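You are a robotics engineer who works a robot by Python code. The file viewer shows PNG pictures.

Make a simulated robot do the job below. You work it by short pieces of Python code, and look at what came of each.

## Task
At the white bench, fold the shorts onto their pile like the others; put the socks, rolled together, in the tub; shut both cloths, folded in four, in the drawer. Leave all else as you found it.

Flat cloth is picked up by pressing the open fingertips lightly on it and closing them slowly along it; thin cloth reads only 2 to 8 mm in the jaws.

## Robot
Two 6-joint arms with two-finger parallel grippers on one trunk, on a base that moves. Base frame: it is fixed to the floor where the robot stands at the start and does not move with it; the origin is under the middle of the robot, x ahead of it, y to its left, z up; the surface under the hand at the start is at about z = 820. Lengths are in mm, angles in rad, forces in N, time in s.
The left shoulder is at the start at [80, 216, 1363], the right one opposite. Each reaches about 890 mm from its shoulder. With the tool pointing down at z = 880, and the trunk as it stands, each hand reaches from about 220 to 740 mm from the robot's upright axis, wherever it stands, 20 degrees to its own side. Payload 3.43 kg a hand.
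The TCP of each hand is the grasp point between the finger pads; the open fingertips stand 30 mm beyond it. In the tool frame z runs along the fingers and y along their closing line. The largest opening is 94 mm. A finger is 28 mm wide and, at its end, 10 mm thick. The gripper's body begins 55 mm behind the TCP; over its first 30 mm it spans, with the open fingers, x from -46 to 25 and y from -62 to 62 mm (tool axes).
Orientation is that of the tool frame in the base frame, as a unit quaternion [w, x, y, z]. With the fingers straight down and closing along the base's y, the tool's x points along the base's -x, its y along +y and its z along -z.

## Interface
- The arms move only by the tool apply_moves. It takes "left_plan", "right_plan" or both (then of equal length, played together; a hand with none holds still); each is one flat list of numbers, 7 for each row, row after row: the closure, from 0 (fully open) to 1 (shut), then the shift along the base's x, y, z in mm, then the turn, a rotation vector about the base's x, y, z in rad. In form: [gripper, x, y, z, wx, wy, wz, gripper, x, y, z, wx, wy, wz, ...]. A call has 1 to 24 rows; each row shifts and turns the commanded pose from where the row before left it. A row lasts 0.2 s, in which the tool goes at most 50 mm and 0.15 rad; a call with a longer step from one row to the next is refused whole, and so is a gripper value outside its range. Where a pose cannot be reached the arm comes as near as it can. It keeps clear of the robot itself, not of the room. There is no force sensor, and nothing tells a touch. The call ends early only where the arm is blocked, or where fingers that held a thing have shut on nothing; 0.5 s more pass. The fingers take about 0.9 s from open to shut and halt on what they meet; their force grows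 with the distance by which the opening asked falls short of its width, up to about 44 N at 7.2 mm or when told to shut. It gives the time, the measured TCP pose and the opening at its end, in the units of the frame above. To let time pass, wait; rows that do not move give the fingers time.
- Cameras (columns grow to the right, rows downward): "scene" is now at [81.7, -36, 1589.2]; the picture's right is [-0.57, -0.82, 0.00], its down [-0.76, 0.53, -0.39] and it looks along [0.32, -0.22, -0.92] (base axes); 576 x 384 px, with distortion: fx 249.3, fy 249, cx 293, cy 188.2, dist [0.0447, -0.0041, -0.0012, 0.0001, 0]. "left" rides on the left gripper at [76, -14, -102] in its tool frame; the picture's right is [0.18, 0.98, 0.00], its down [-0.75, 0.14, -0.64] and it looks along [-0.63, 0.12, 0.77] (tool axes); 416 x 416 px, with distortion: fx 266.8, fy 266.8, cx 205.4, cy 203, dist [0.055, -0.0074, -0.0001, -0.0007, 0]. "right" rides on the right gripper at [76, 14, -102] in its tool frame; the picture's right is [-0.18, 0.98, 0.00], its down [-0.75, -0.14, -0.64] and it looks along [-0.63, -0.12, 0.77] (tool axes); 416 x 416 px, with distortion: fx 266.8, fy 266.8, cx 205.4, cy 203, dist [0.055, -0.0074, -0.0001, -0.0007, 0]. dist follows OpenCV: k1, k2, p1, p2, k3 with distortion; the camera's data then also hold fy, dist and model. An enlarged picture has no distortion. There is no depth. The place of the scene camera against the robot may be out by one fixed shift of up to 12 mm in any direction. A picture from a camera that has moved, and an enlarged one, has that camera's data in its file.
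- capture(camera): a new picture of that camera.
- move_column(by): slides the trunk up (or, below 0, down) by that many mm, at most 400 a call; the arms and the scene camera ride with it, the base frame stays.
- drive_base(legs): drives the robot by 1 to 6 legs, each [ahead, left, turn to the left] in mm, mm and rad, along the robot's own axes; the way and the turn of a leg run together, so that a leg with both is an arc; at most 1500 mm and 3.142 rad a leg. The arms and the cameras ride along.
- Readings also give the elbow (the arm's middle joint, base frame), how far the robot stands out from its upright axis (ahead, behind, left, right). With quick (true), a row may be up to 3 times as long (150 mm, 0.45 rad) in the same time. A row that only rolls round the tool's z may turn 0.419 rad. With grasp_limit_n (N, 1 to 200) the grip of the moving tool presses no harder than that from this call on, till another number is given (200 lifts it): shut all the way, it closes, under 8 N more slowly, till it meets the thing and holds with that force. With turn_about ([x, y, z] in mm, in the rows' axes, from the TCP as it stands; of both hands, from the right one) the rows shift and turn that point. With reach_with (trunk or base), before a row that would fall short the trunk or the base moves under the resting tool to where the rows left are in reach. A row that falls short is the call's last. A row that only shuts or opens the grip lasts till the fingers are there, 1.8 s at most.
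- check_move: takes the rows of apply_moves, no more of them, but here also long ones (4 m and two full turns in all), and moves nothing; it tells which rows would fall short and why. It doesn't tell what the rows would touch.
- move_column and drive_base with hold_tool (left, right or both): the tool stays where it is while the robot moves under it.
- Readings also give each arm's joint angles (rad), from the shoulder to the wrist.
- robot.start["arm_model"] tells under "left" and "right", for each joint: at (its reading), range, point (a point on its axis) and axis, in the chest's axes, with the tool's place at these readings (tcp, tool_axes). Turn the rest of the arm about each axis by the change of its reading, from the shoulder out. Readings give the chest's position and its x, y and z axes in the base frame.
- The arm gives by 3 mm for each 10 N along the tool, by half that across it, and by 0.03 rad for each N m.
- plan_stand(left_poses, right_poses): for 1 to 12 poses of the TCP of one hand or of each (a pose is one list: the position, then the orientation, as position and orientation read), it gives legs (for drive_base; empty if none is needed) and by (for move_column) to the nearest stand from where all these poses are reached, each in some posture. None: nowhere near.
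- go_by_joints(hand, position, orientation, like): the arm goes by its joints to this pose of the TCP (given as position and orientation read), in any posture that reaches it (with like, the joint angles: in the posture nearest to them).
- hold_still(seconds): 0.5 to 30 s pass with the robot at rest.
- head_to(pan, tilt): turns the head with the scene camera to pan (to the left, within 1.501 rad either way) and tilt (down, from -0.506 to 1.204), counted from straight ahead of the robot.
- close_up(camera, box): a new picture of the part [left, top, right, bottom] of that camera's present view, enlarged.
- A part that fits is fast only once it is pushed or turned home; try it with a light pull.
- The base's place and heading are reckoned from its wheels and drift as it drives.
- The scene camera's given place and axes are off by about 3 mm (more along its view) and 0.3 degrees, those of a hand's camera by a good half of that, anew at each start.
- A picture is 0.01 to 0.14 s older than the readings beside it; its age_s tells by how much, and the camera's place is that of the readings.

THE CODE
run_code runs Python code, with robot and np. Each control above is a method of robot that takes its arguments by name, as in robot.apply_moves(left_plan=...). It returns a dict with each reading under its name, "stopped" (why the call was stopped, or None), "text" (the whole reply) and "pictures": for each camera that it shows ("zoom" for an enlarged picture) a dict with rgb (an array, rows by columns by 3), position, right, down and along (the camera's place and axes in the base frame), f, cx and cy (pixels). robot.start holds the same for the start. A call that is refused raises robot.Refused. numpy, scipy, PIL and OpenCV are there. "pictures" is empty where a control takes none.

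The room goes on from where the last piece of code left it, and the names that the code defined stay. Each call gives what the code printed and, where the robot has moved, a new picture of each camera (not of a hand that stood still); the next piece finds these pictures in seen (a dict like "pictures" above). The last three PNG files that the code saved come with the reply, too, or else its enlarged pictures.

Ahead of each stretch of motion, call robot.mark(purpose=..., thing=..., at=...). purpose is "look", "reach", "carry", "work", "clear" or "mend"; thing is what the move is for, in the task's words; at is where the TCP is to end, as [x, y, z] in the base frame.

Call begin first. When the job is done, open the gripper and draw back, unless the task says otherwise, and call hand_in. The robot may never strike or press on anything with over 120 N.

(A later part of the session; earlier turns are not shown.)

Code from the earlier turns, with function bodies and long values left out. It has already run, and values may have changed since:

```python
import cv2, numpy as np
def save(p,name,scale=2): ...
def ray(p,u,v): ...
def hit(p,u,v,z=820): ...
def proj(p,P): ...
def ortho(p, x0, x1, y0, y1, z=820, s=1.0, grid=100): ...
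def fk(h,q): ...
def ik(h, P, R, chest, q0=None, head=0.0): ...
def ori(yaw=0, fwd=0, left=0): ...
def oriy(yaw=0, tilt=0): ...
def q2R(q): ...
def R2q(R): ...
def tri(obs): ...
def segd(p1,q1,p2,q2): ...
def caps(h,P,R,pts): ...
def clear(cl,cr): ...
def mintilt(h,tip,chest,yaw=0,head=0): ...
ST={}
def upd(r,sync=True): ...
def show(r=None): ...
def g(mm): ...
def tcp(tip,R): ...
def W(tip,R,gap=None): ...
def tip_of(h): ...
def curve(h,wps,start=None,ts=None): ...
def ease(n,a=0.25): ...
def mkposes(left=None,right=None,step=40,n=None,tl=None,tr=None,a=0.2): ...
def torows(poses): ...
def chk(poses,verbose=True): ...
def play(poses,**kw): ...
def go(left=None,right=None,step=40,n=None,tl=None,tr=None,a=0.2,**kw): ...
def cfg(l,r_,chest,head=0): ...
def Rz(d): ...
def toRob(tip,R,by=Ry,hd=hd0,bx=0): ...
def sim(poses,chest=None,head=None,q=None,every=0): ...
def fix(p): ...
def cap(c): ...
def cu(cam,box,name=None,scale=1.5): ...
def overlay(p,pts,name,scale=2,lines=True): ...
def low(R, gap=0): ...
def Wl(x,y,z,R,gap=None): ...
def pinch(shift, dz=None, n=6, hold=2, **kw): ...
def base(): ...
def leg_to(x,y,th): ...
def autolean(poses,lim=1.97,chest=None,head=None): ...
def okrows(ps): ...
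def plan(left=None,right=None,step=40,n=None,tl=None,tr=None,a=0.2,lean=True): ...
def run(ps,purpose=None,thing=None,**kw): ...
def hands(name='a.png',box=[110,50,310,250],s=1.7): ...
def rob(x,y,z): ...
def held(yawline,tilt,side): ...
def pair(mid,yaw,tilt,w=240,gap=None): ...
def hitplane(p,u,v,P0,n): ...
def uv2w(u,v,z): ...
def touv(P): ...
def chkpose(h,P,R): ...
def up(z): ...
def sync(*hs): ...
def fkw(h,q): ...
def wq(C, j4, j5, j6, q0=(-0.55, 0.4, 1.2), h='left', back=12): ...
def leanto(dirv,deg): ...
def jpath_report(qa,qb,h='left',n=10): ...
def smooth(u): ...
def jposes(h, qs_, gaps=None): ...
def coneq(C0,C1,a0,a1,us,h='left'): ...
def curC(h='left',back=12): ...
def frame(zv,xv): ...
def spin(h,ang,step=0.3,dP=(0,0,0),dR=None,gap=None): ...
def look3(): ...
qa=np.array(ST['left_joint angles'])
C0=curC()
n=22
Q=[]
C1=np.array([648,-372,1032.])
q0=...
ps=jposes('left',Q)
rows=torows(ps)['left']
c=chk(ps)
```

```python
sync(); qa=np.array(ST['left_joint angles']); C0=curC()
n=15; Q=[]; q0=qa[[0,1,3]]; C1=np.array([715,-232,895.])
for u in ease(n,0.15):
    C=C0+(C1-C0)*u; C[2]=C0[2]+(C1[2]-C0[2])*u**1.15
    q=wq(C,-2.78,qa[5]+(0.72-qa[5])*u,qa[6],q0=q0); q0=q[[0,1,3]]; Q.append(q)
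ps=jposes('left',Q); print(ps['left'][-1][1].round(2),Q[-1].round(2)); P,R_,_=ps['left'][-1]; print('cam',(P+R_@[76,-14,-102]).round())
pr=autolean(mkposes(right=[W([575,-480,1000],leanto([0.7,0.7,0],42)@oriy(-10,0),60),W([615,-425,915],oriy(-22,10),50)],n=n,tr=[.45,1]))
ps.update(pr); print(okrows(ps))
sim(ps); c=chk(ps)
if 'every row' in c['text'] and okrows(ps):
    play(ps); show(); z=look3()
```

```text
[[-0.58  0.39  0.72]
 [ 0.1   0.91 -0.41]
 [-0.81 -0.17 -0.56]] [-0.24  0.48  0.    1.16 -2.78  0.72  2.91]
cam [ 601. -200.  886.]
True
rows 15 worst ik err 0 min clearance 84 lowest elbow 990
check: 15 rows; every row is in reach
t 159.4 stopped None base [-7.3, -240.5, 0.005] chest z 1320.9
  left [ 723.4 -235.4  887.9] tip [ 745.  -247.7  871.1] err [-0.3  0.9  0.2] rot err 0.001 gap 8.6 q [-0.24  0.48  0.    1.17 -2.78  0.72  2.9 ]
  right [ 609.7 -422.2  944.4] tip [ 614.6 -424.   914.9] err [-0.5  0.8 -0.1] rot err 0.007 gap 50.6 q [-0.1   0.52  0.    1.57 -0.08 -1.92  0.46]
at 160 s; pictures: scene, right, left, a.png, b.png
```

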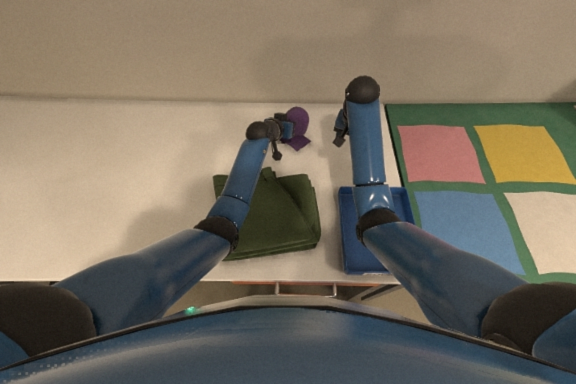

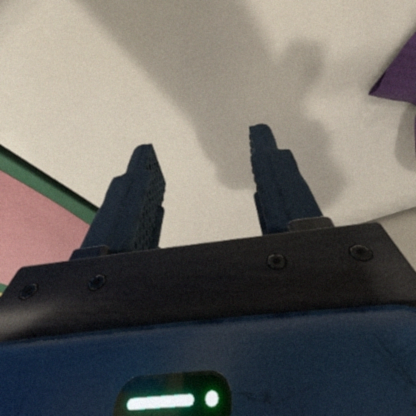

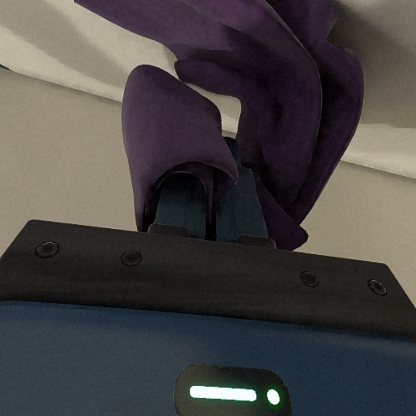

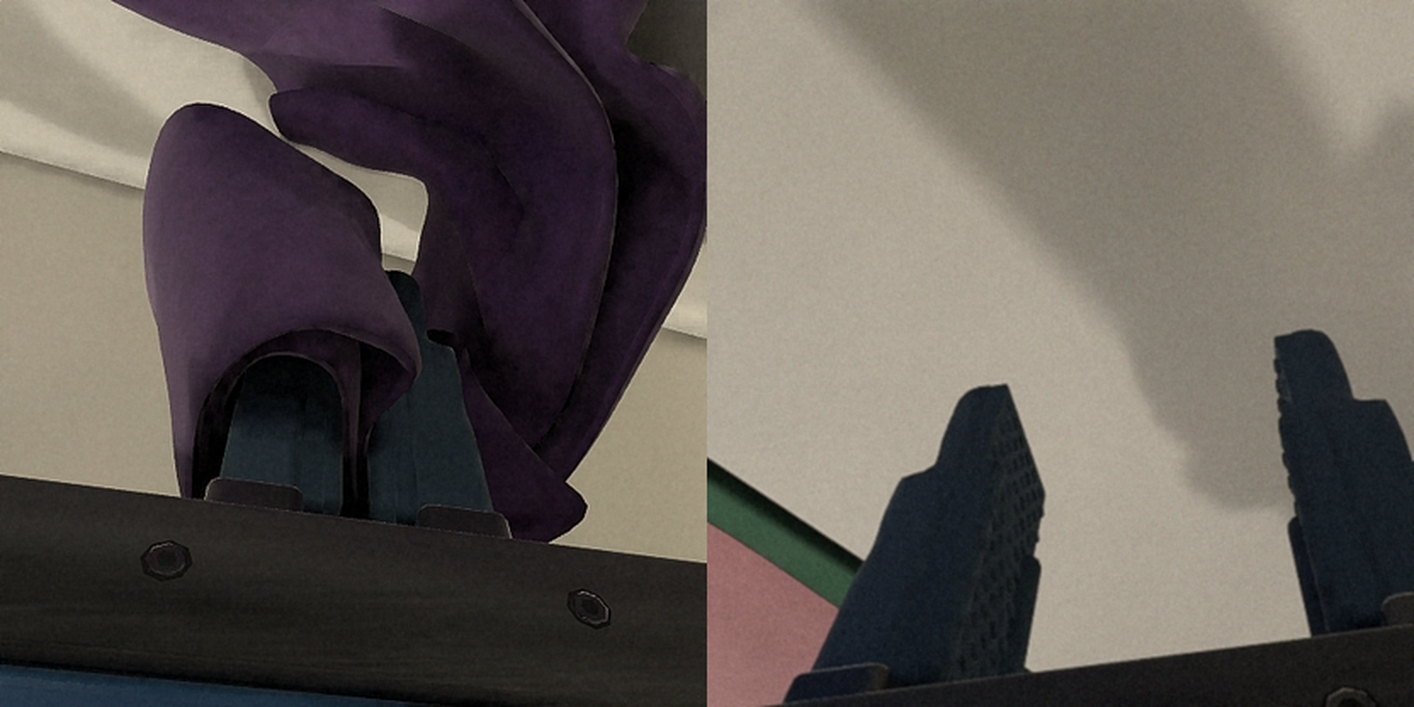

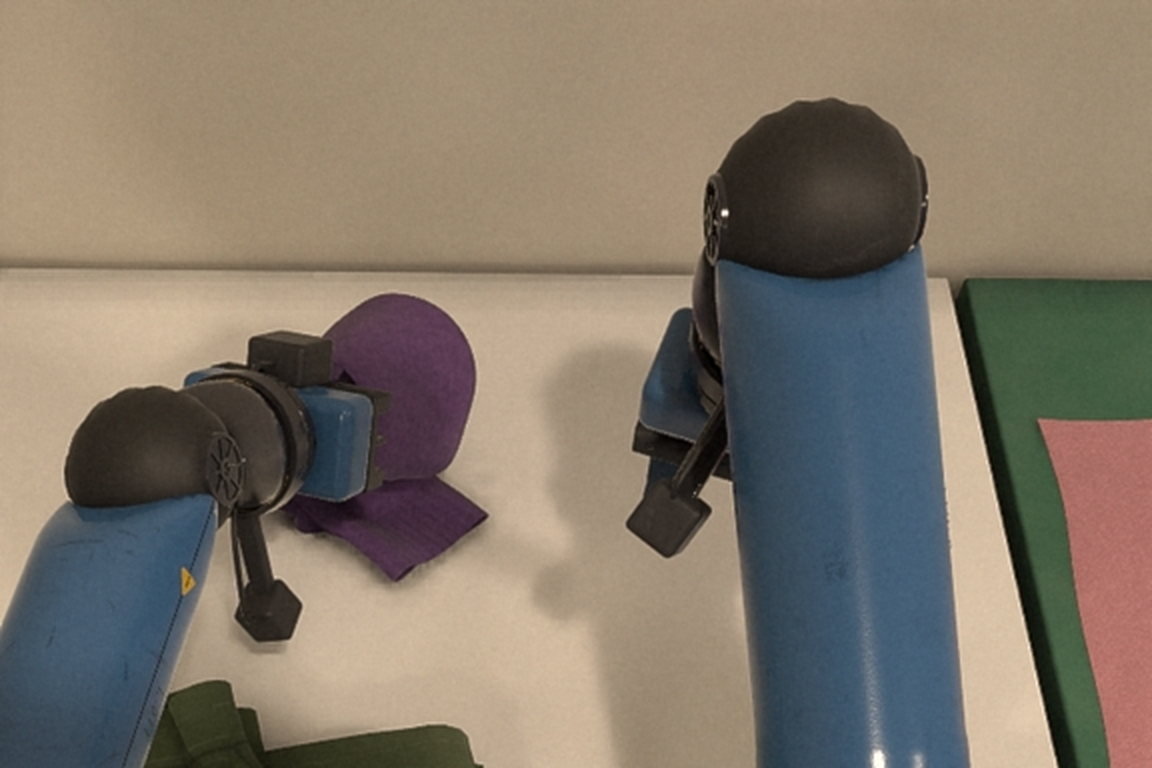

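```python
sync(); qa=np.array(ST['left_joint angles']); C0=curC()
n=30; Q=[]; q0=qa[[0,1,3]]; C1=np.array([690,-85,972.])
for u in np.arange(1,n+1)/n:
    C=C0+(C1-C0)*smooth(u); C[2]=C0[2]+(C1[2]-C0[2])*smooth(u/0.4)
    e=float(np.interp(u,np.r_[0,0.17+0.83*np.arange(1,41)/40],np.r_[0,ease(40,0.15)])) if u>0.17 else 0
    q=wq(C,-2.78+5.54*e,qa[5]+(0.2-qa[5])*smooth(u/0.27),qa[6],q0=q0); q0=q[[0,1,3]]; Q.append(q)
ps=jposes('left',Q); rows=torows(ps)['left']; print(np.linalg.norm(rows[:,1:4],axis=1).max(),np.linalg.norm(rows[:,4:],axis=1).max())
print('cam z',[int((P+R_@[76,-14,-102])[2]) for P,R_,_ in ps['left']]); print(ps['left'][-1][1].round(2))
sim(ps); c=chk(ps)
if 'every row' in c['text']:
    play(ps,quick=True); show(); z=cu('scene',[200,80,380,200],'b.png',2)
```

```text
11.500796178460076 0.2624165843999266
cam z [884, 882, 880, 879, 878, 881, 886, 897, 914, 932, 952, 970, 986, 1002, 1015, 1024, 1030, 1031, 1028, 1021, 1010, 995, 979, 962, 945, 930, 917, 910, 907, 906]
[[-0.02  0.06  1.  ]
 [ 0.58  0.81 -0.04]
 [-0.82  0.58 -0.05]]
rows 30 worst ik err 0 min clearance 84 lowest elbow 974
check: 30 rows; every row is in reach
t 166.5 stopped None base [-7.3, -240.5, 0.005] chest z 1320.9
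  left [702.6 -86.  970.7] tip [732.6 -86.9 969.2] err [ 0.4  0.  -0.8] rot err 0.007 gap 8.4 q [-0.12  0.21  0.    1.5   2.71  0.21  2.95]
  right [ 609.8 -422.5  944.6] tip [ 614.7 -424.3  915.1] err [ 0.1 -0.3  0.2] rot err 0.002 gap 50.6 q [-0.1   0.52  0.    1.57 -0.08 -1.92  0.46]
at 167 s; pictures: scene, left, b.png
```

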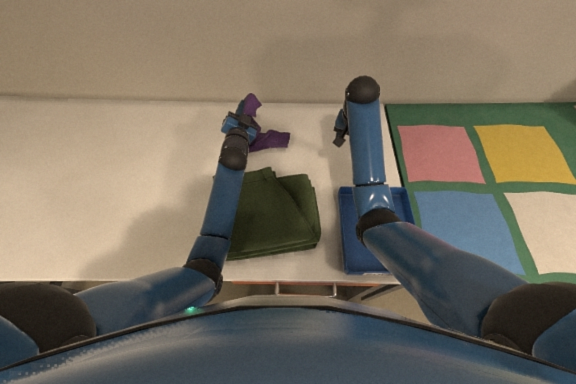

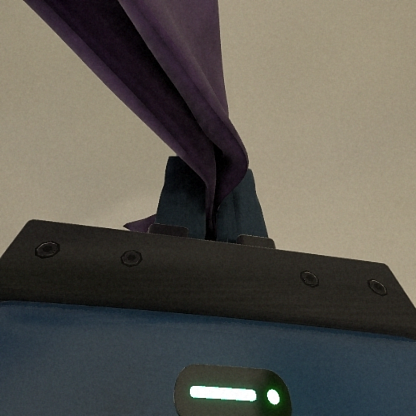

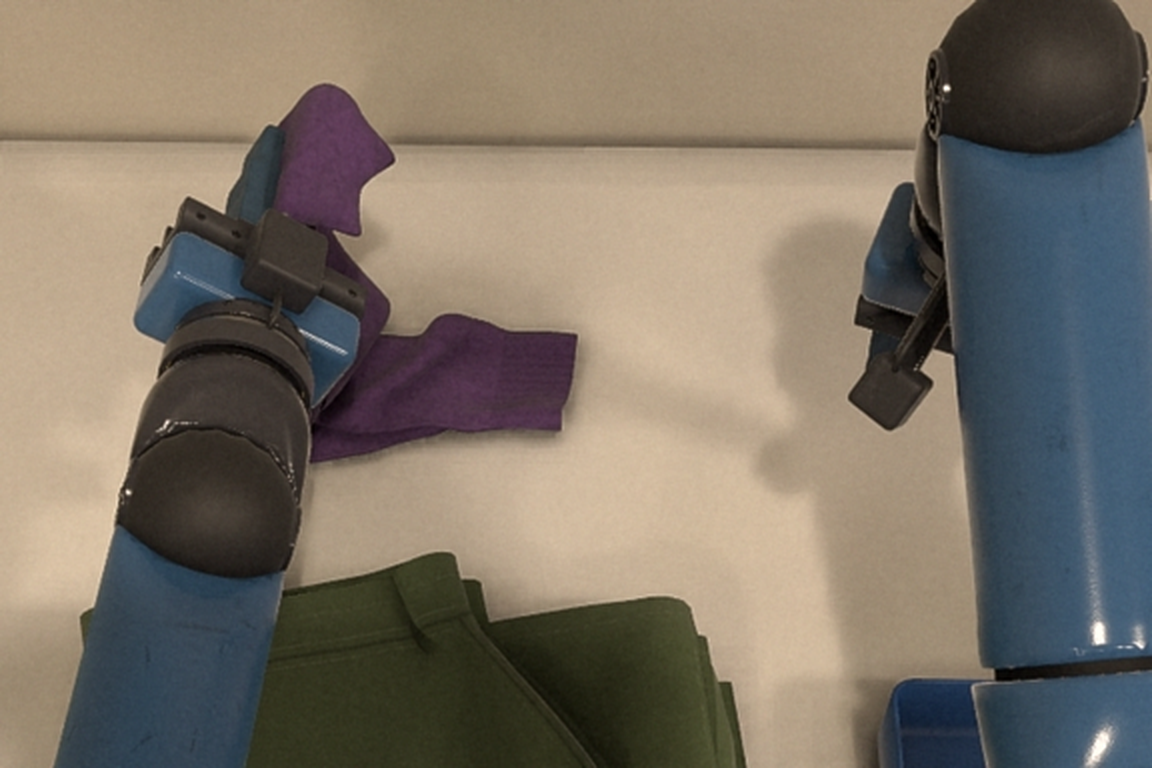

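```python
z1=cu('scene',[228,88,300,160],'a.png',2); z2=cu('left',[0,0,300,300],'b.png',2)
save(ortho(z,600,850,-300,-20,z=824,s=3.5,grid=50),'c.png',1)
```

```text
at 167 s; pictures: a.png, b.png, c.png
```

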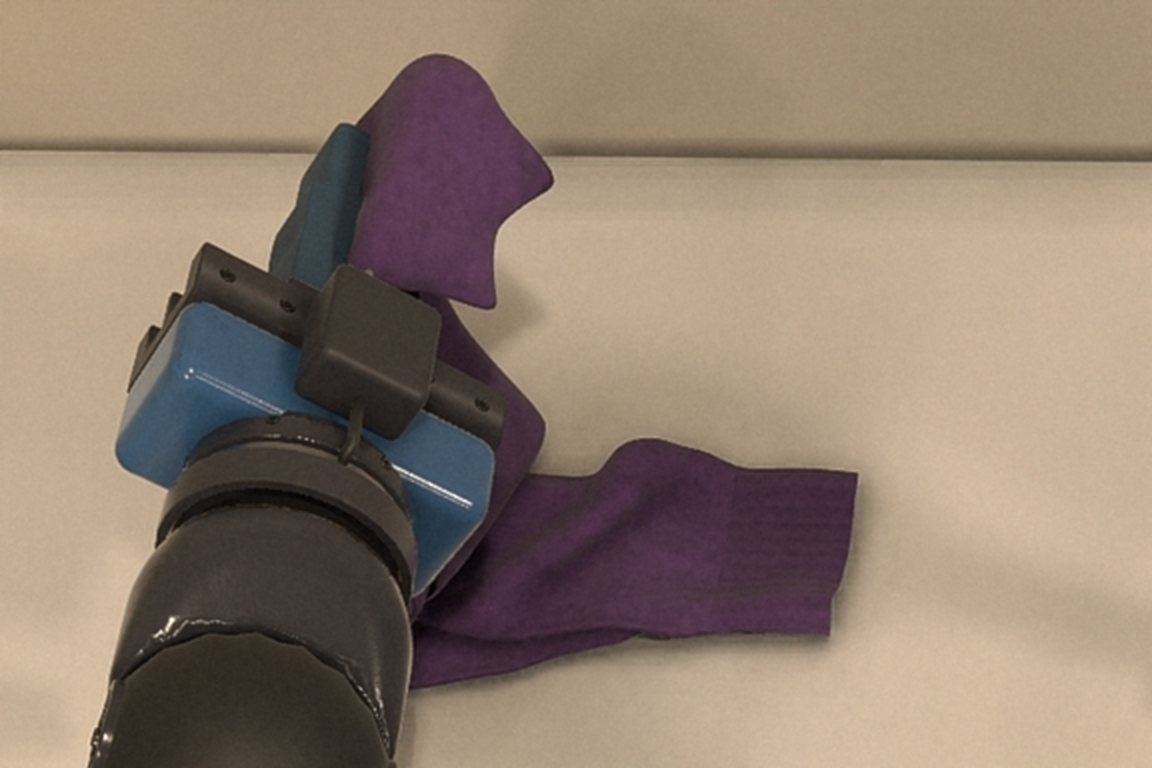

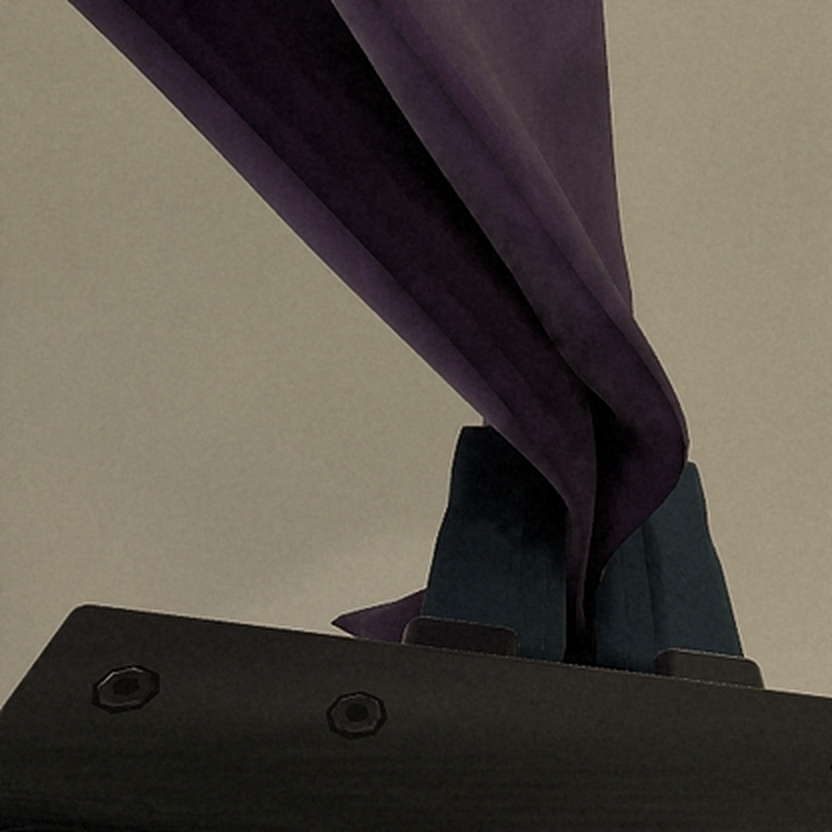

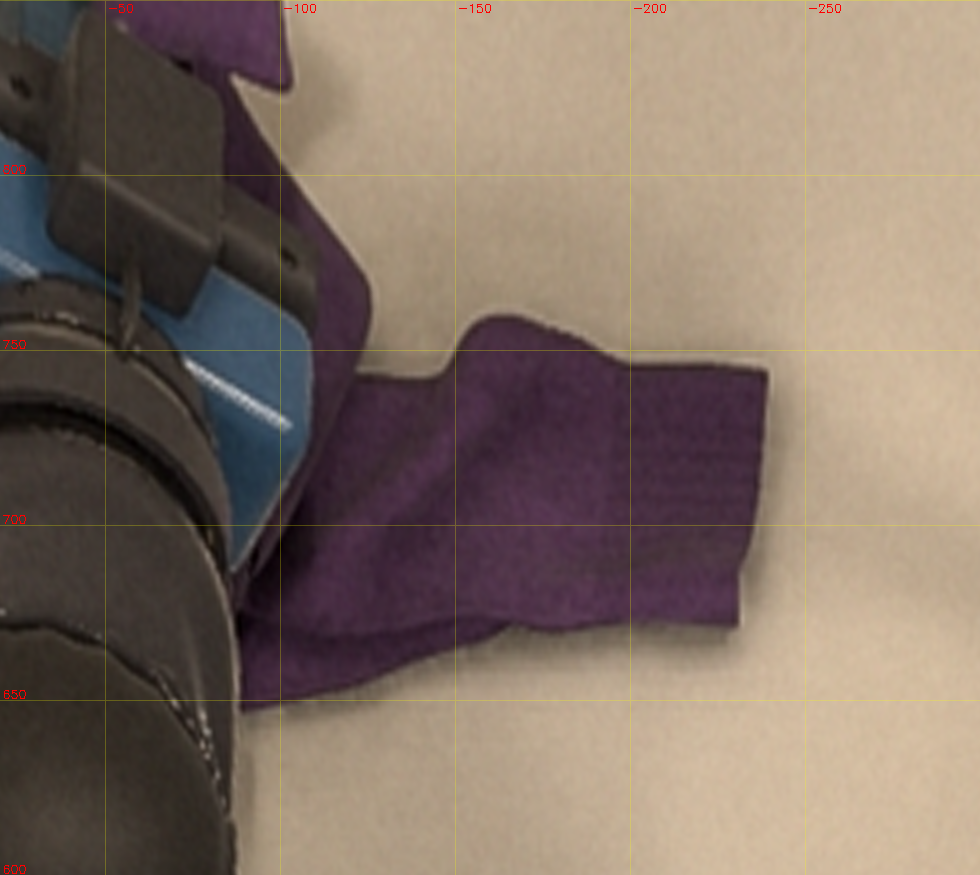

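```python
sync(); qa=np.array(ST['left_joint angles']); C0=curC()
Q=coneq(C0,[670,-235,1185],qa[4:],[2.78,0.85,2.93],ease(11,0.2))
ps=jposes('left',Q); print(ps['left'][-1][1].round(2),Q[-1].round(2),okrows(ps))
sim(ps); c=chk(ps)
if 'every row' in c['text']:
    play(ps); show(); z=cu('scene',[220,40,380,180],'b.png',2); cu('right',[216,0,416,200],'a.png',1.5)
```

```text
[[ 0.01  0.15  0.99]
 [ 0.46  0.88 -0.14]
 [-0.89  0.46 -0.07]] [-0.41  0.44  0.    1.88  2.78  0.85  2.93] True
rows 11 worst ik err 0 min clearance 66 lowest elbow 974
check: 11 rows; every row is in reach
t 169.5 stopped None base [-7.3, -240.5, 0.005] chest z 1320.9
  left [ 681.5 -237.3 1183.9] tip [ 711.1 -241.5 1182. ] err [-0.3 -0.7  0.4] rot err 0.003 gap 8.4 q [-0.42  0.44  0.    1.88  2.78  0.85  2.93]
  right [ 609.8 -422.7  944.5] tip [ 614.7 -424.5  915. ] err [ 0.  -0.2 -0.1] rot err 0.0 gap 50.6 q [-0.1   0.52  0.    1.57 -0.08 -1.92  0.46]
at 170 s; pictures: scene, left, b.png, a.png
```

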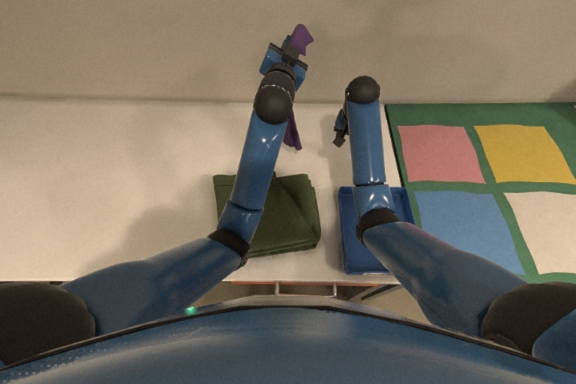

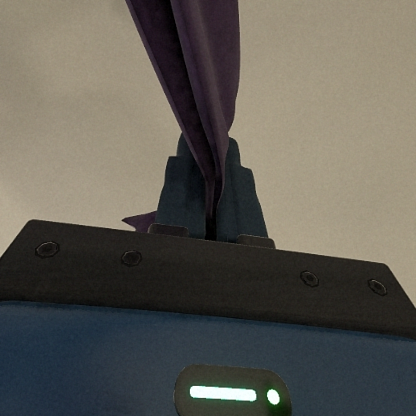

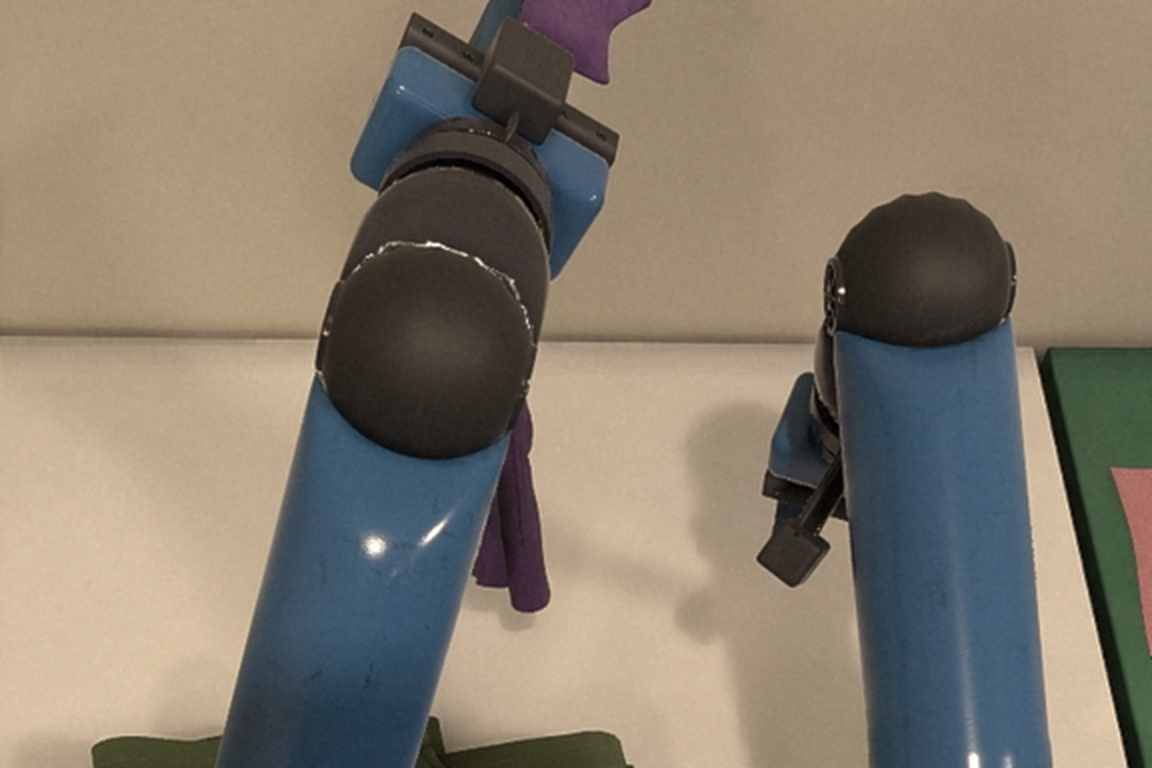

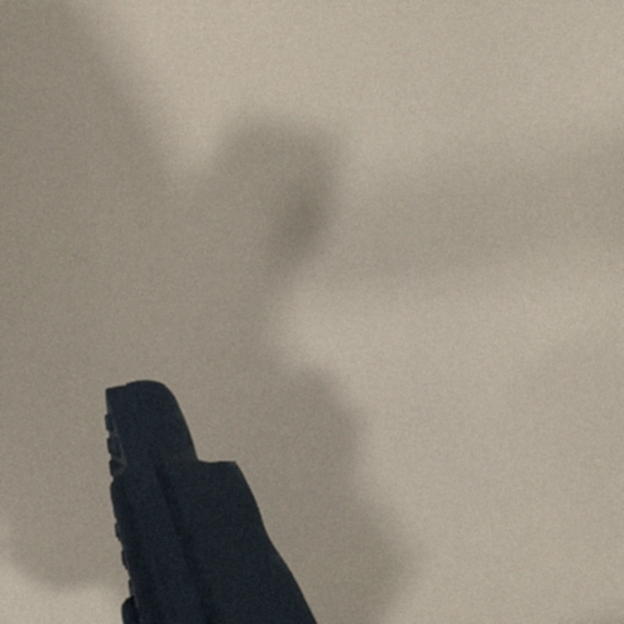

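```python
sync(); qa=np.array(ST['left_joint angles']); C0=curC()
n=13
Q=coneq(C0,[665,20,978],qa[4:],[2.78,0.21,2.93],ease(n,0.15))
ps=jposes('left',Q); print(ps['left'][-1][1].round(2),Q[-1].round(2))
pr=autolean(mkposes(right=[W([625,-265,905],oriy(-8,12),50)],n=n)); ps.update(pr); print(okrows(ps))
sim(ps); c=chk(ps)
if 'every row' in c['text'] and okrows(ps):
    play(ps); show(); z=cu('scene',[170,80,350,200],'b.png',2); R=cap('right')
    save(np.concatenate([ortho(z,560,800,-260,20,z=824,s=2.7,grid=50),ortho(R,560,800,-260,20,z=824,s=2.7,grid=50)],1),'c.png',1)
```

```text
[[-0.1  -0.1   0.99]
 [ 0.53  0.84  0.14]
 [-0.84  0.54 -0.03]] [0.06 0.13 0.   1.61 2.78 0.21 2.93]
True
rows 13 worst ik err 0 min clearance 67 lowest elbow 967
check: 13 rows; every row is in reach
t 175.1 stopped None base [-7.3, -240.5, 0.005] chest z 1320.9
  left [676.7  21.5 977.6] tip [706.4  25.6 976.7] err [-0.3 -0.3 -0.4] rot err 0.003 gap 8.4 q [0.05 0.13 0.   1.61 2.76 0.22 2.95]
  right [ 618.8 -264.3  934.1] tip [ 624.8 -265.3  904.7] err [-0.  -0.2 -0.2] rot err 0.009 gap 50.6 q [-0.38  0.61  0.    1.36 -0.11 -1.8   0.49]
at 175 s; pictures: scene, right, left, b.png, c.png
```

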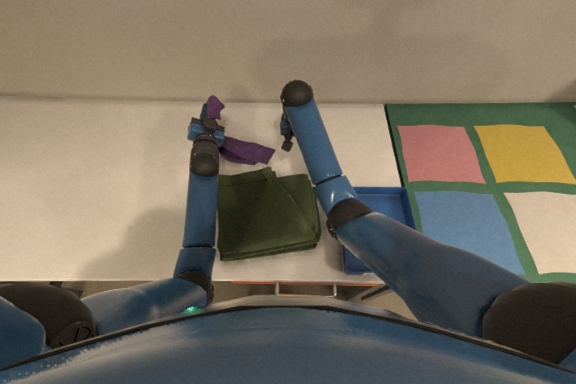

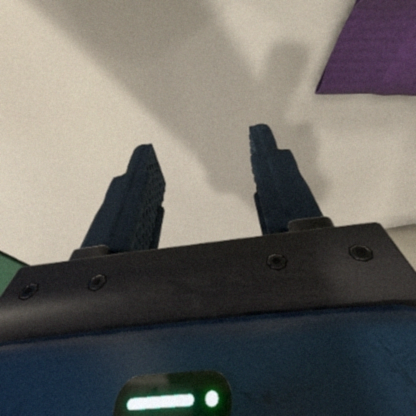

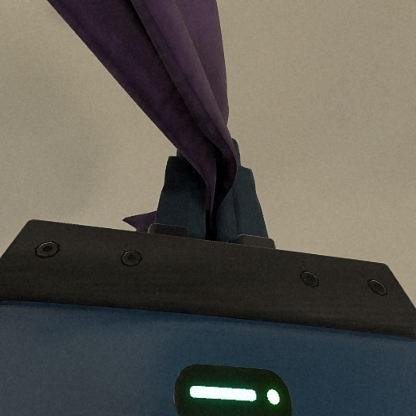

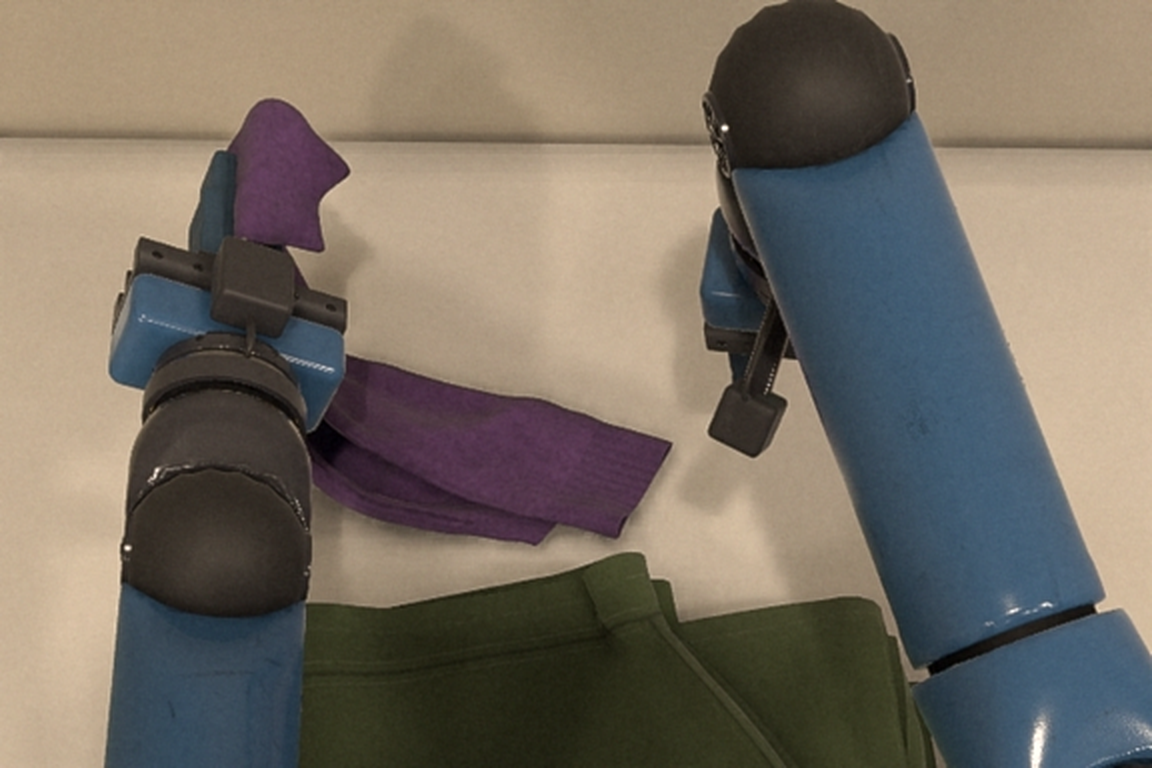

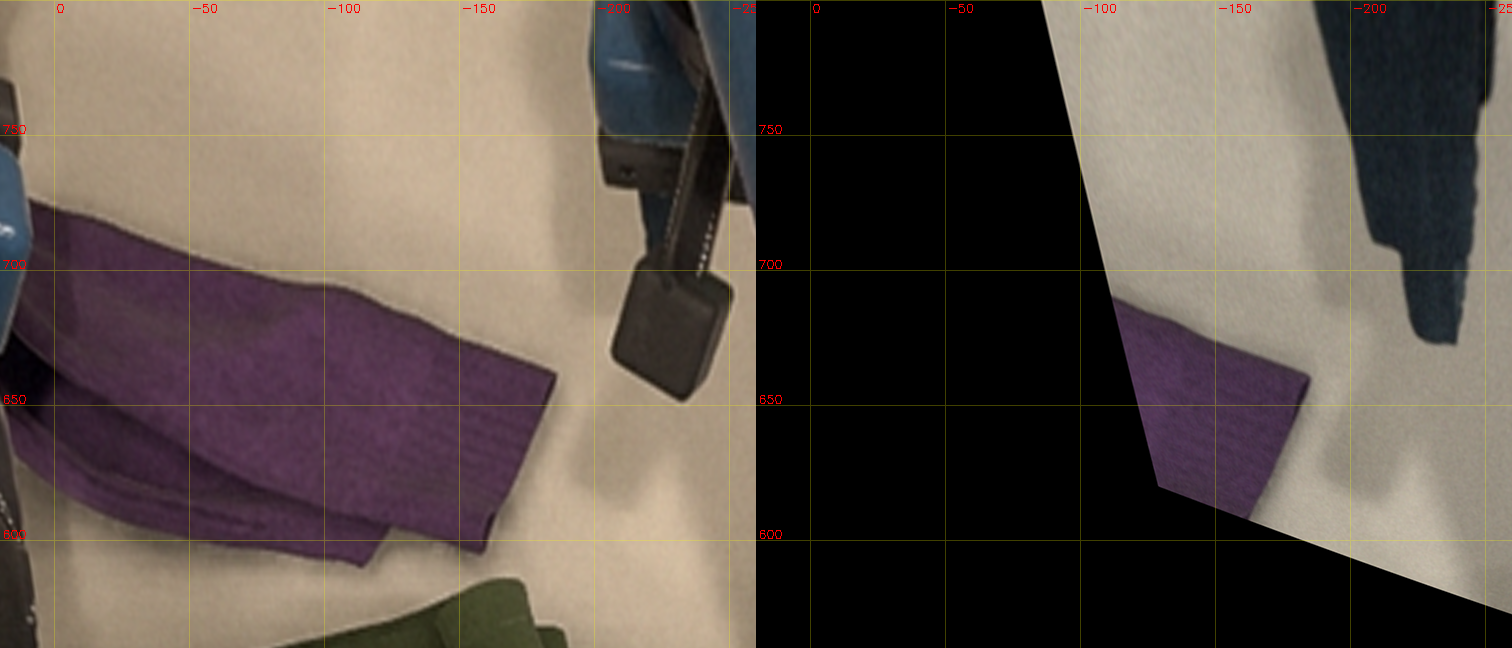

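```python
sync(); qa=np.array(ST['left_joint angles']); C0=curC()
n=7
Q=coneq(C0,[672,100,932],qa[4:],[2.78,0.2,2.93],ease(n,0.2))
ps=jposes('left',Q); print(ps['left'][-1][1].round(2),Q[-1].round(2)); P,R_,_=ps['left'][-1]; print('cam',(P+R_@[76,-14,-102]).round())
pr=autolean(mkposes(right=[W([635,-110,885],oriy(-14,14),44)],n=n)); ps.update(pr); print(okrows(ps))
sim(ps); c=chk(ps)
if 'every row' in c['text'] and okrows(ps):
    play(ps); show(); z=cu('scene',[150,80,330,200],'b.png',2); R=cap('right')
    save(np.concatenate([ortho(z,560,800,-200,80,z=824,s=2.7,grid=50),ortho(R,560,800,-200,80,z=824,s=2.7,grid=50)],1),'c.png',1)
```

```text
[[-0.24 -0.15  0.96]
 [ 0.5   0.83  0.26]
 [-0.83  0.54 -0.12]] [0.19 0.19 0.   1.44 2.78 0.2  2.93]
cam [569. 104. 871.]
True
rows 7 worst ik err 0 min clearance 53 lowest elbow 967
check: 7 rows; every row is in reach
t 177.1 stopped None base [-7.3, -240.5, 0.005] chest z 1320.9
  left [683.9 104.4 929.3] tip [712.7 112.1 925.8] err [ 0.7  0.6 -0.2] rot err 0.008 gap 8.4 q [0.19 0.19 0.   1.44 2.8  0.19 2.91]
  right [ 628.1 -108.5  913.9] tip [ 635.3 -110.3  884.8] err [ 0.1 -0.3 -0.2] rot err 0.008 gap 44.7 q [-0.62  0.89  0.    0.77 -0.19 -1.5   0.86]
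at 177 s; pictures: scene, right, left, b.png, c.png
```

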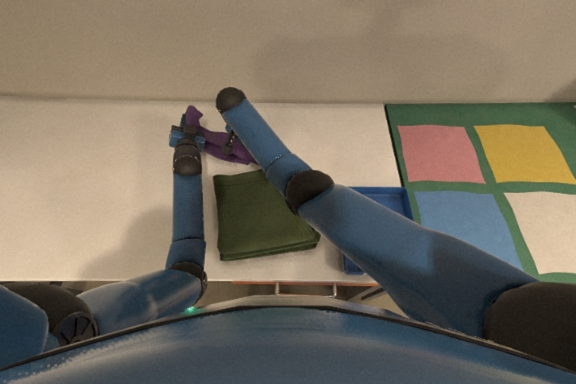

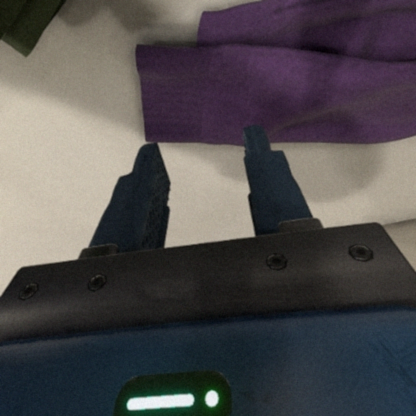

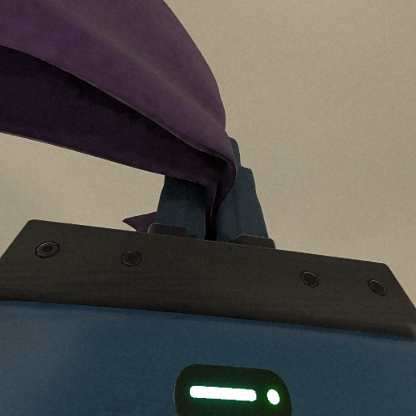

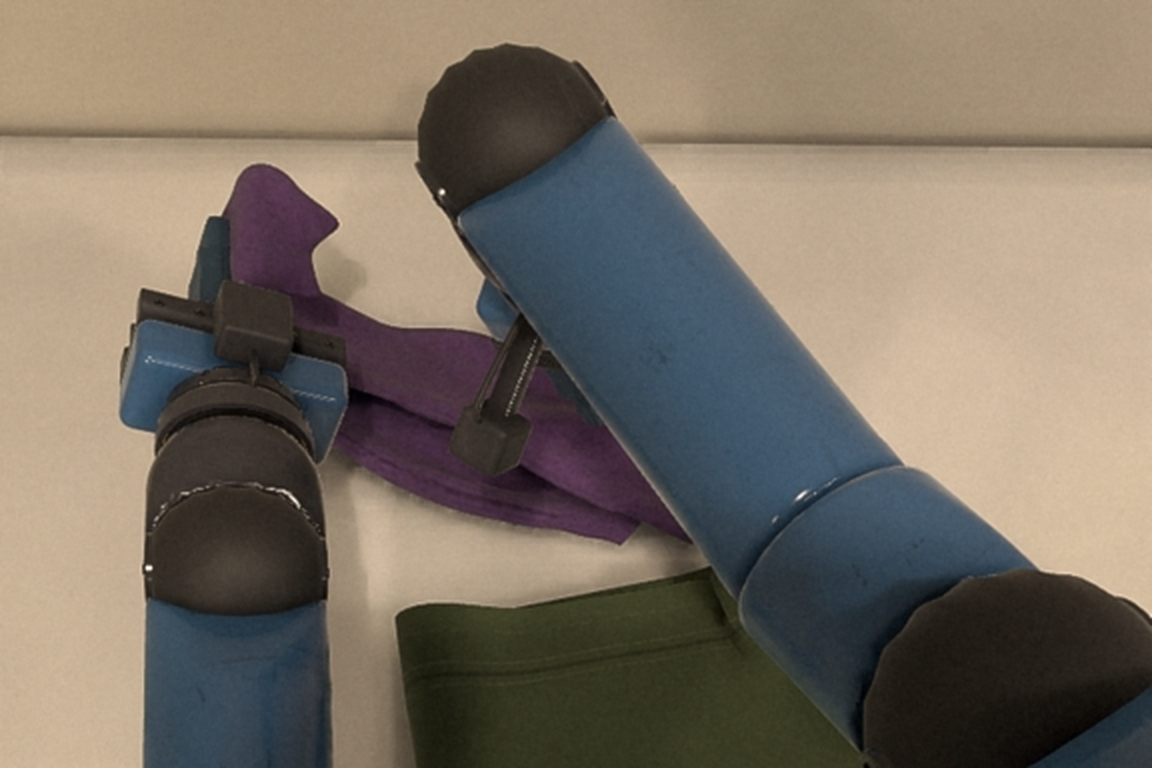

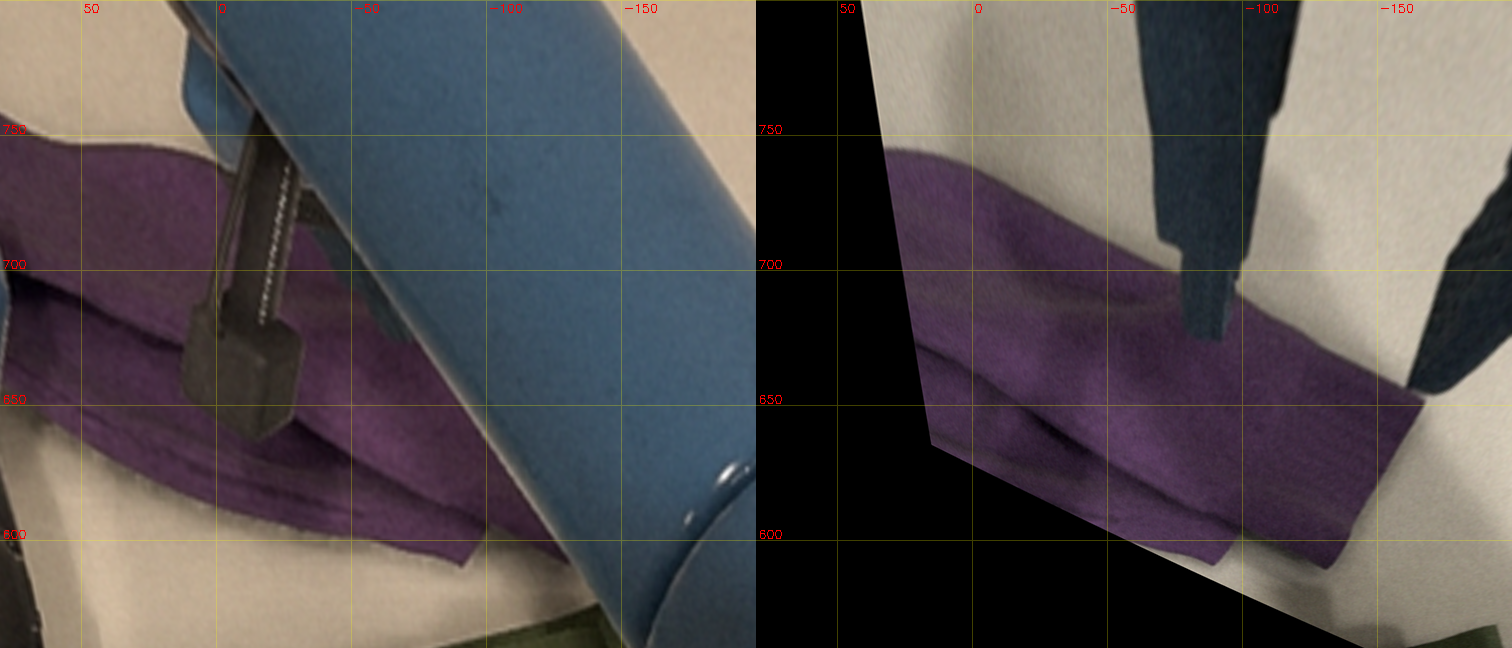

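```python
sync(); d2=np.array([.4,.917,0])
for t in(14,18,22): cfg(None,Wl(646,-85,821,oriy(-23,t)),ST['chest position'])
RR=oriy(-23,18)
ps=plan(right=[Wl(644,-86,845,RR,46),Wl(646,-85,820.3,RR,46)],step=20,lean=False)
run(ps,"mend","both socks' cuffs")
z=cu('right',[90,30,330,270],'b.png',1.5)
pinch({'right':10*d2},n=7,hold=4); show()
z=cu('right',[90,30,330,270],'a.png',2)
```

```text
right 19.9 [-0.65  1.07  0.22 -0.23 -1.11  1.13] clear 
right 15.7 [-0.67  1.06  0.22 -0.3  -1.1   1.18] clear 
right 12.2 [-0.69  1.06  0.22 -0.38 -1.08  1.23] clear 
3 [0.0, 7.0] 16 [0.19 0.19 1.44 2.8  0.19 2.91] [-0.67  1.1   0.22 -0.3  -1.16  1.17]
4 [0.0, 12.6] 12 [0.19 0.19 1.44 2.8  0.19 2.91] [-0.67  1.07  0.22 -0.3  -1.12  1.18]
5 [0.0, 15.1] 12 [0.19 0.19 1.44 2.8  0.19 2.91] [-0.67  1.06  0.22 -0.3  -1.1   1.18]
rows 6 worst ik err 15.1 min clearance 12 lowest elbow 972
check: 6 rows; right hand would fall short: row 4, 5, 6 (row 4: the arm is stretched; short by 14.0 mm and 0.052 rad; the last pose is in reach with the trunk moved by -100.0 mm; with reach_with the robot looks for a place from which the rows are in reach)
Traceback (most recent call last):
  File "code74", line 6, in <module>
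    run(ps,"mend","both socks' cuffs")
    ~~~^^^^^^^^^^^^^^^^^^^^^^^^^^^^^^^
  File "code30", line 34, in run
    if 'every row' not in c['text']: raise RuntimeError('not in reach; nothing moved')
                                     ^^^^^^^^^^^^^^^^^^^^^^^^^^^^^^^^^^^^^^^^^^^^^^^^^
RuntimeError: not in reach; nothing moved
at 177 s; pictures: scene
```

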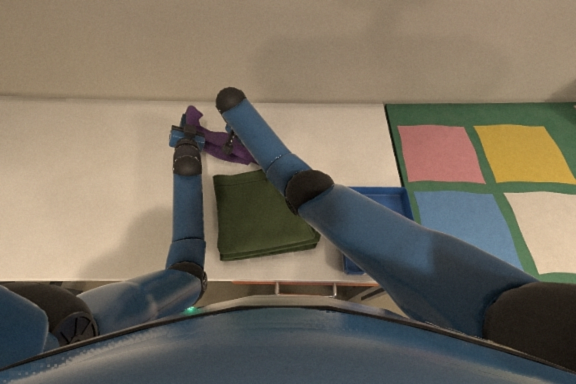

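```python
for yw,t in((-12,24),(-12,28),(-8,26),(-5,24)): cfg(None,Wl(648,-84,821,oriy(yw,t)),ST['chest position'])
RR=oriy(-8,27); d2=np.array([.139,.99,0])
ps=plan(right=[Wl(644,-86,845,RR,46),Wl(648,-85,820.3,RR,46)],step=20,lean=False)
run(ps,"mend","both socks' cuffs")
z=cu('right',[90,30,330,270],'b.png',1.5)
pinch({'right':10*d2},n=7,hold=4); show()
z=cu('right',[90,30,330,270],'a.png',2)
```

```text
right 1.5 [-0.69  1.05  0.22 -0.38 -1.02  1.06] clear 
right 0.0 [-0.71  0.94  0.43 -0.43 -1.09  1.07] clear 
right 0.0 [-0.69  0.91  0.49 -0.37 -1.11  0.95] clear 
right 0.0 [-0.68  0.92  0.48 -0.32 -1.11  0.87] clear 
rows 7 worst ik err 0 min clearance 10 lowest elbow 972
check: 7 rows; every row is in reach
t 179.0 stopped None base [-7.3, -240.5, 0.005] chest z 1321.0
  left [683.2 104.  929.6] tip [712.  111.7 926.1] err [-0.7 -0.4  0.3] rot err 0.002 gap 8.4 q [0.19 0.19 0.   1.44 2.8  0.19 2.91]
  right [634.5 -82.1 856.7] tip [648. -84. 830.] err [-0.   1.   3.3] rot err 0.005 gap 44.5 q [-0.69  0.88  0.    0.55 -0.38 -1.13  0.95]
t 181.3 stopped None base [-7.3, -240.5, 0.005] chest z 1320.9
  left [683.1 103.9 929.7] tip [711.9 111.6 926.2] err [-0.8 -0.5  0.4] rot err 0.002 gap 8.4 q [0.19 0.19 0.   1.44 2.8  0.19 2.91]
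  right [636.3 -72.2 857. ] tip [649.8 -74.1 830.3] err [0.4 1.  3.6] rot err 0.002 gap 6.1 q [-0.7   0.96  0.    0.39 -0.4  -1.06  1.  ]
at 181 s; pictures: scene, right, b.png, a.png
```

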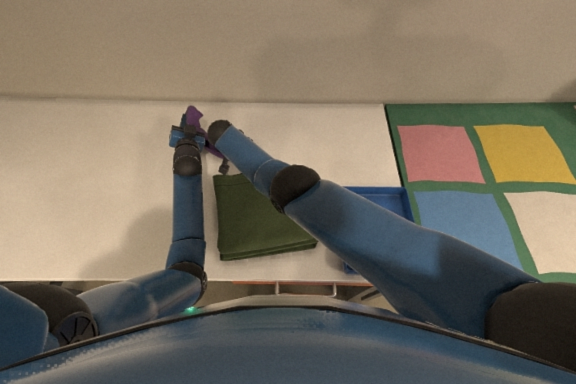

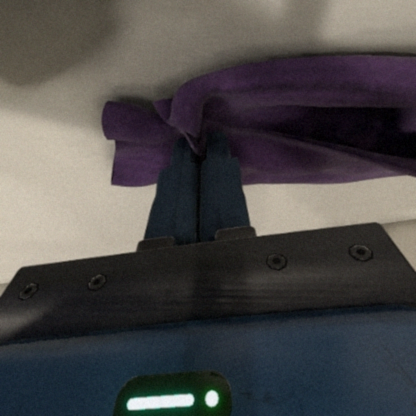

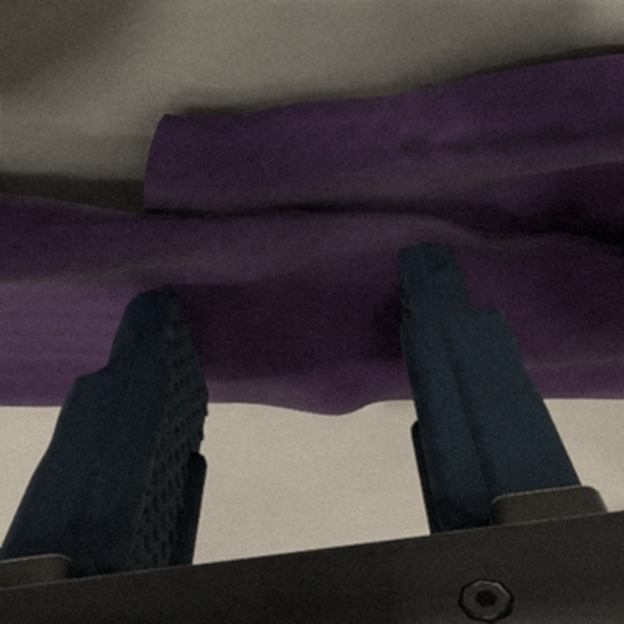

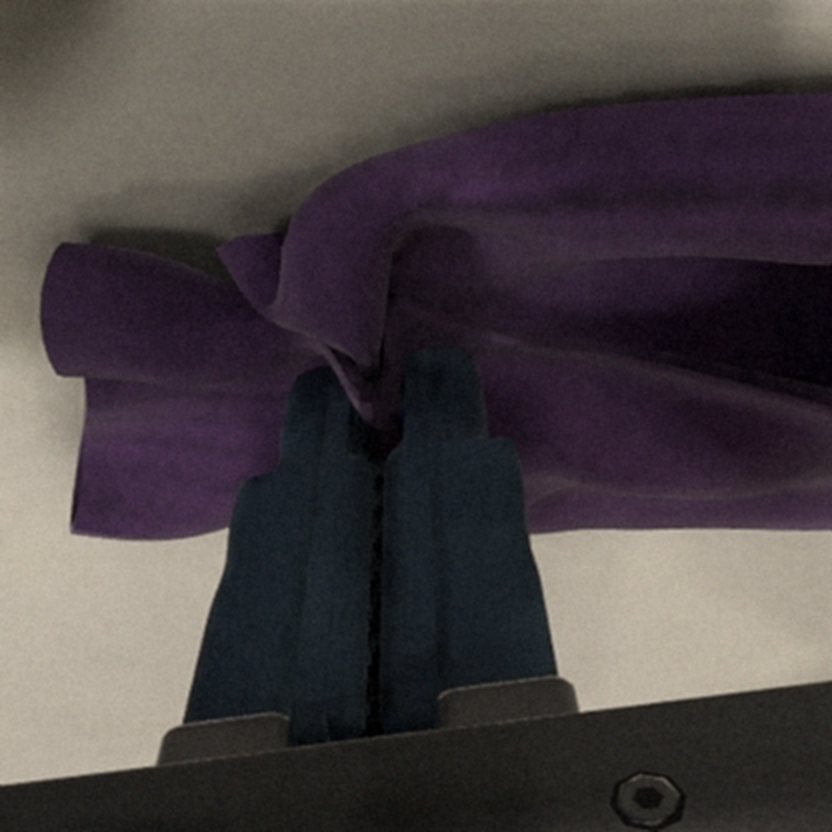

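```python
sync(); qa=np.array(ST['left_joint angles']); C0=curC()
n=12
Q=coneq(C0,[655,-85,988],qa[4:],[2.78,0.2,2.93],ease(n,0.2))
ps=jposes('left',Q); print(ps['left'][-1][1].round(2),Q[-1].round(2))
RFe=ori(0,0,50)@oriy(0,14)
pr=autolean(mkposes(right=[W([650,-112,872],ori(0,0,12)@oriy(-6,22)),W([655,-280,955],RFe)],n=n,tr=[.25,1])); ps.update(pr); print(okrows(ps))
print([int(np.linalg.norm((a[0]-12*a[1][:,2])-(b[0]+30*b[1][:,2]))) for a,b in zip(ps['left'],ps['right'])])
sim(ps); c=chk(ps)
if 'every row' in c['text'] and okrows(ps):
    robot.mark(purpose="work",thing="roll the socks together",at=[667,-85,988])
    play(ps); show(); z=cu('scene',[200,70,380,190],'b.png',2); hands('a.png',[0,0,416,300],1.8)
```

```text
[[ 0.02  0.04  1.  ]
 [ 0.54  0.84 -0.04]
 [-0.84  0.54  0.  ]] [-0.12  0.11  0.    1.65  2.78  0.2   2.93]
right final pose leaned by 49.5
True
[200, 191, 180, 169, 160, 153, 148, 145, 145, 148, 150, 150]
rows 12 worst ik err 0 min clearance -82 lowest elbow 965
Traceback (most recent call last):
  File "code76", line 9, in <module>
    sim(ps); c=chk(ps)
               ~~~^^^^
  File "code8", line 59, in chk
    r=robot.check_move(**kw)
Refused: plan must be a list of 7 to 168 entries
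at 181 s; pictures: none, as the robot has not moved
```

```python
Y=[0,1,0]
RFe=leanto(Y,50)@oriy(0,14)
pr=autolean(mkposes(right=[W([650,-112,872],leanto(Y,12)@oriy(-6,22)),W([655,-280,955],RFe)],n=n,tr=[.25,1])); n=len(pr['right'])
Q=coneq(C0,[655,-85,988],qa[4:],[2.78,0.2,2.93],ease(n,0.2))
ps=jposes('left',Q); ps.update(pr); print(okrows(ps))
print([int(np.linalg.norm((a[0]-12*a[1][:,2])-(b[0]+30*b[1][:,2]))) for a,b in zip(ps['left'],ps['right'])])
sim(ps); c=chk(ps)
if 'every row' in c['text'] and okrows(ps):
    robot.mark(purpose="work",thing="roll the socks together",at=[667,-85,988])
    play(ps); show(); z=cu('scene',[200,70,380,190],'b.png',2); hands('a.png',[0,0,416,300],1.8)
```

```text
True
[200, 194, 186, 181, 177, 176, 177, 179, 184, 190, 195, 197]
rows 12 worst ik err 0 min clearance 0 lowest elbow 965
check: 12 rows; every row is in reach
t 184.1 stopped None base [-7.3, -240.5, 0.005] chest z 1320.9
  left [667.3 -84.2 988.8] tip [697.3 -85.5 988.8] err [0.1 1.3 0.4] rot err 0.007 gap 8.4 q [-0.12  0.11  0.    1.66  2.79  0.2   2.92]
  right [ 647.3 -302.9  970.8] tip [ 654.5 -280.6  952.1] err [-0.4 -0.6 -2.9] rot err 0.002 gap 5.7 q [-0.01  0.52  0.    1.39  0.83 -1.54  0.27]
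at 184 s; pictures: scene, right, left, b.png, a.png
```

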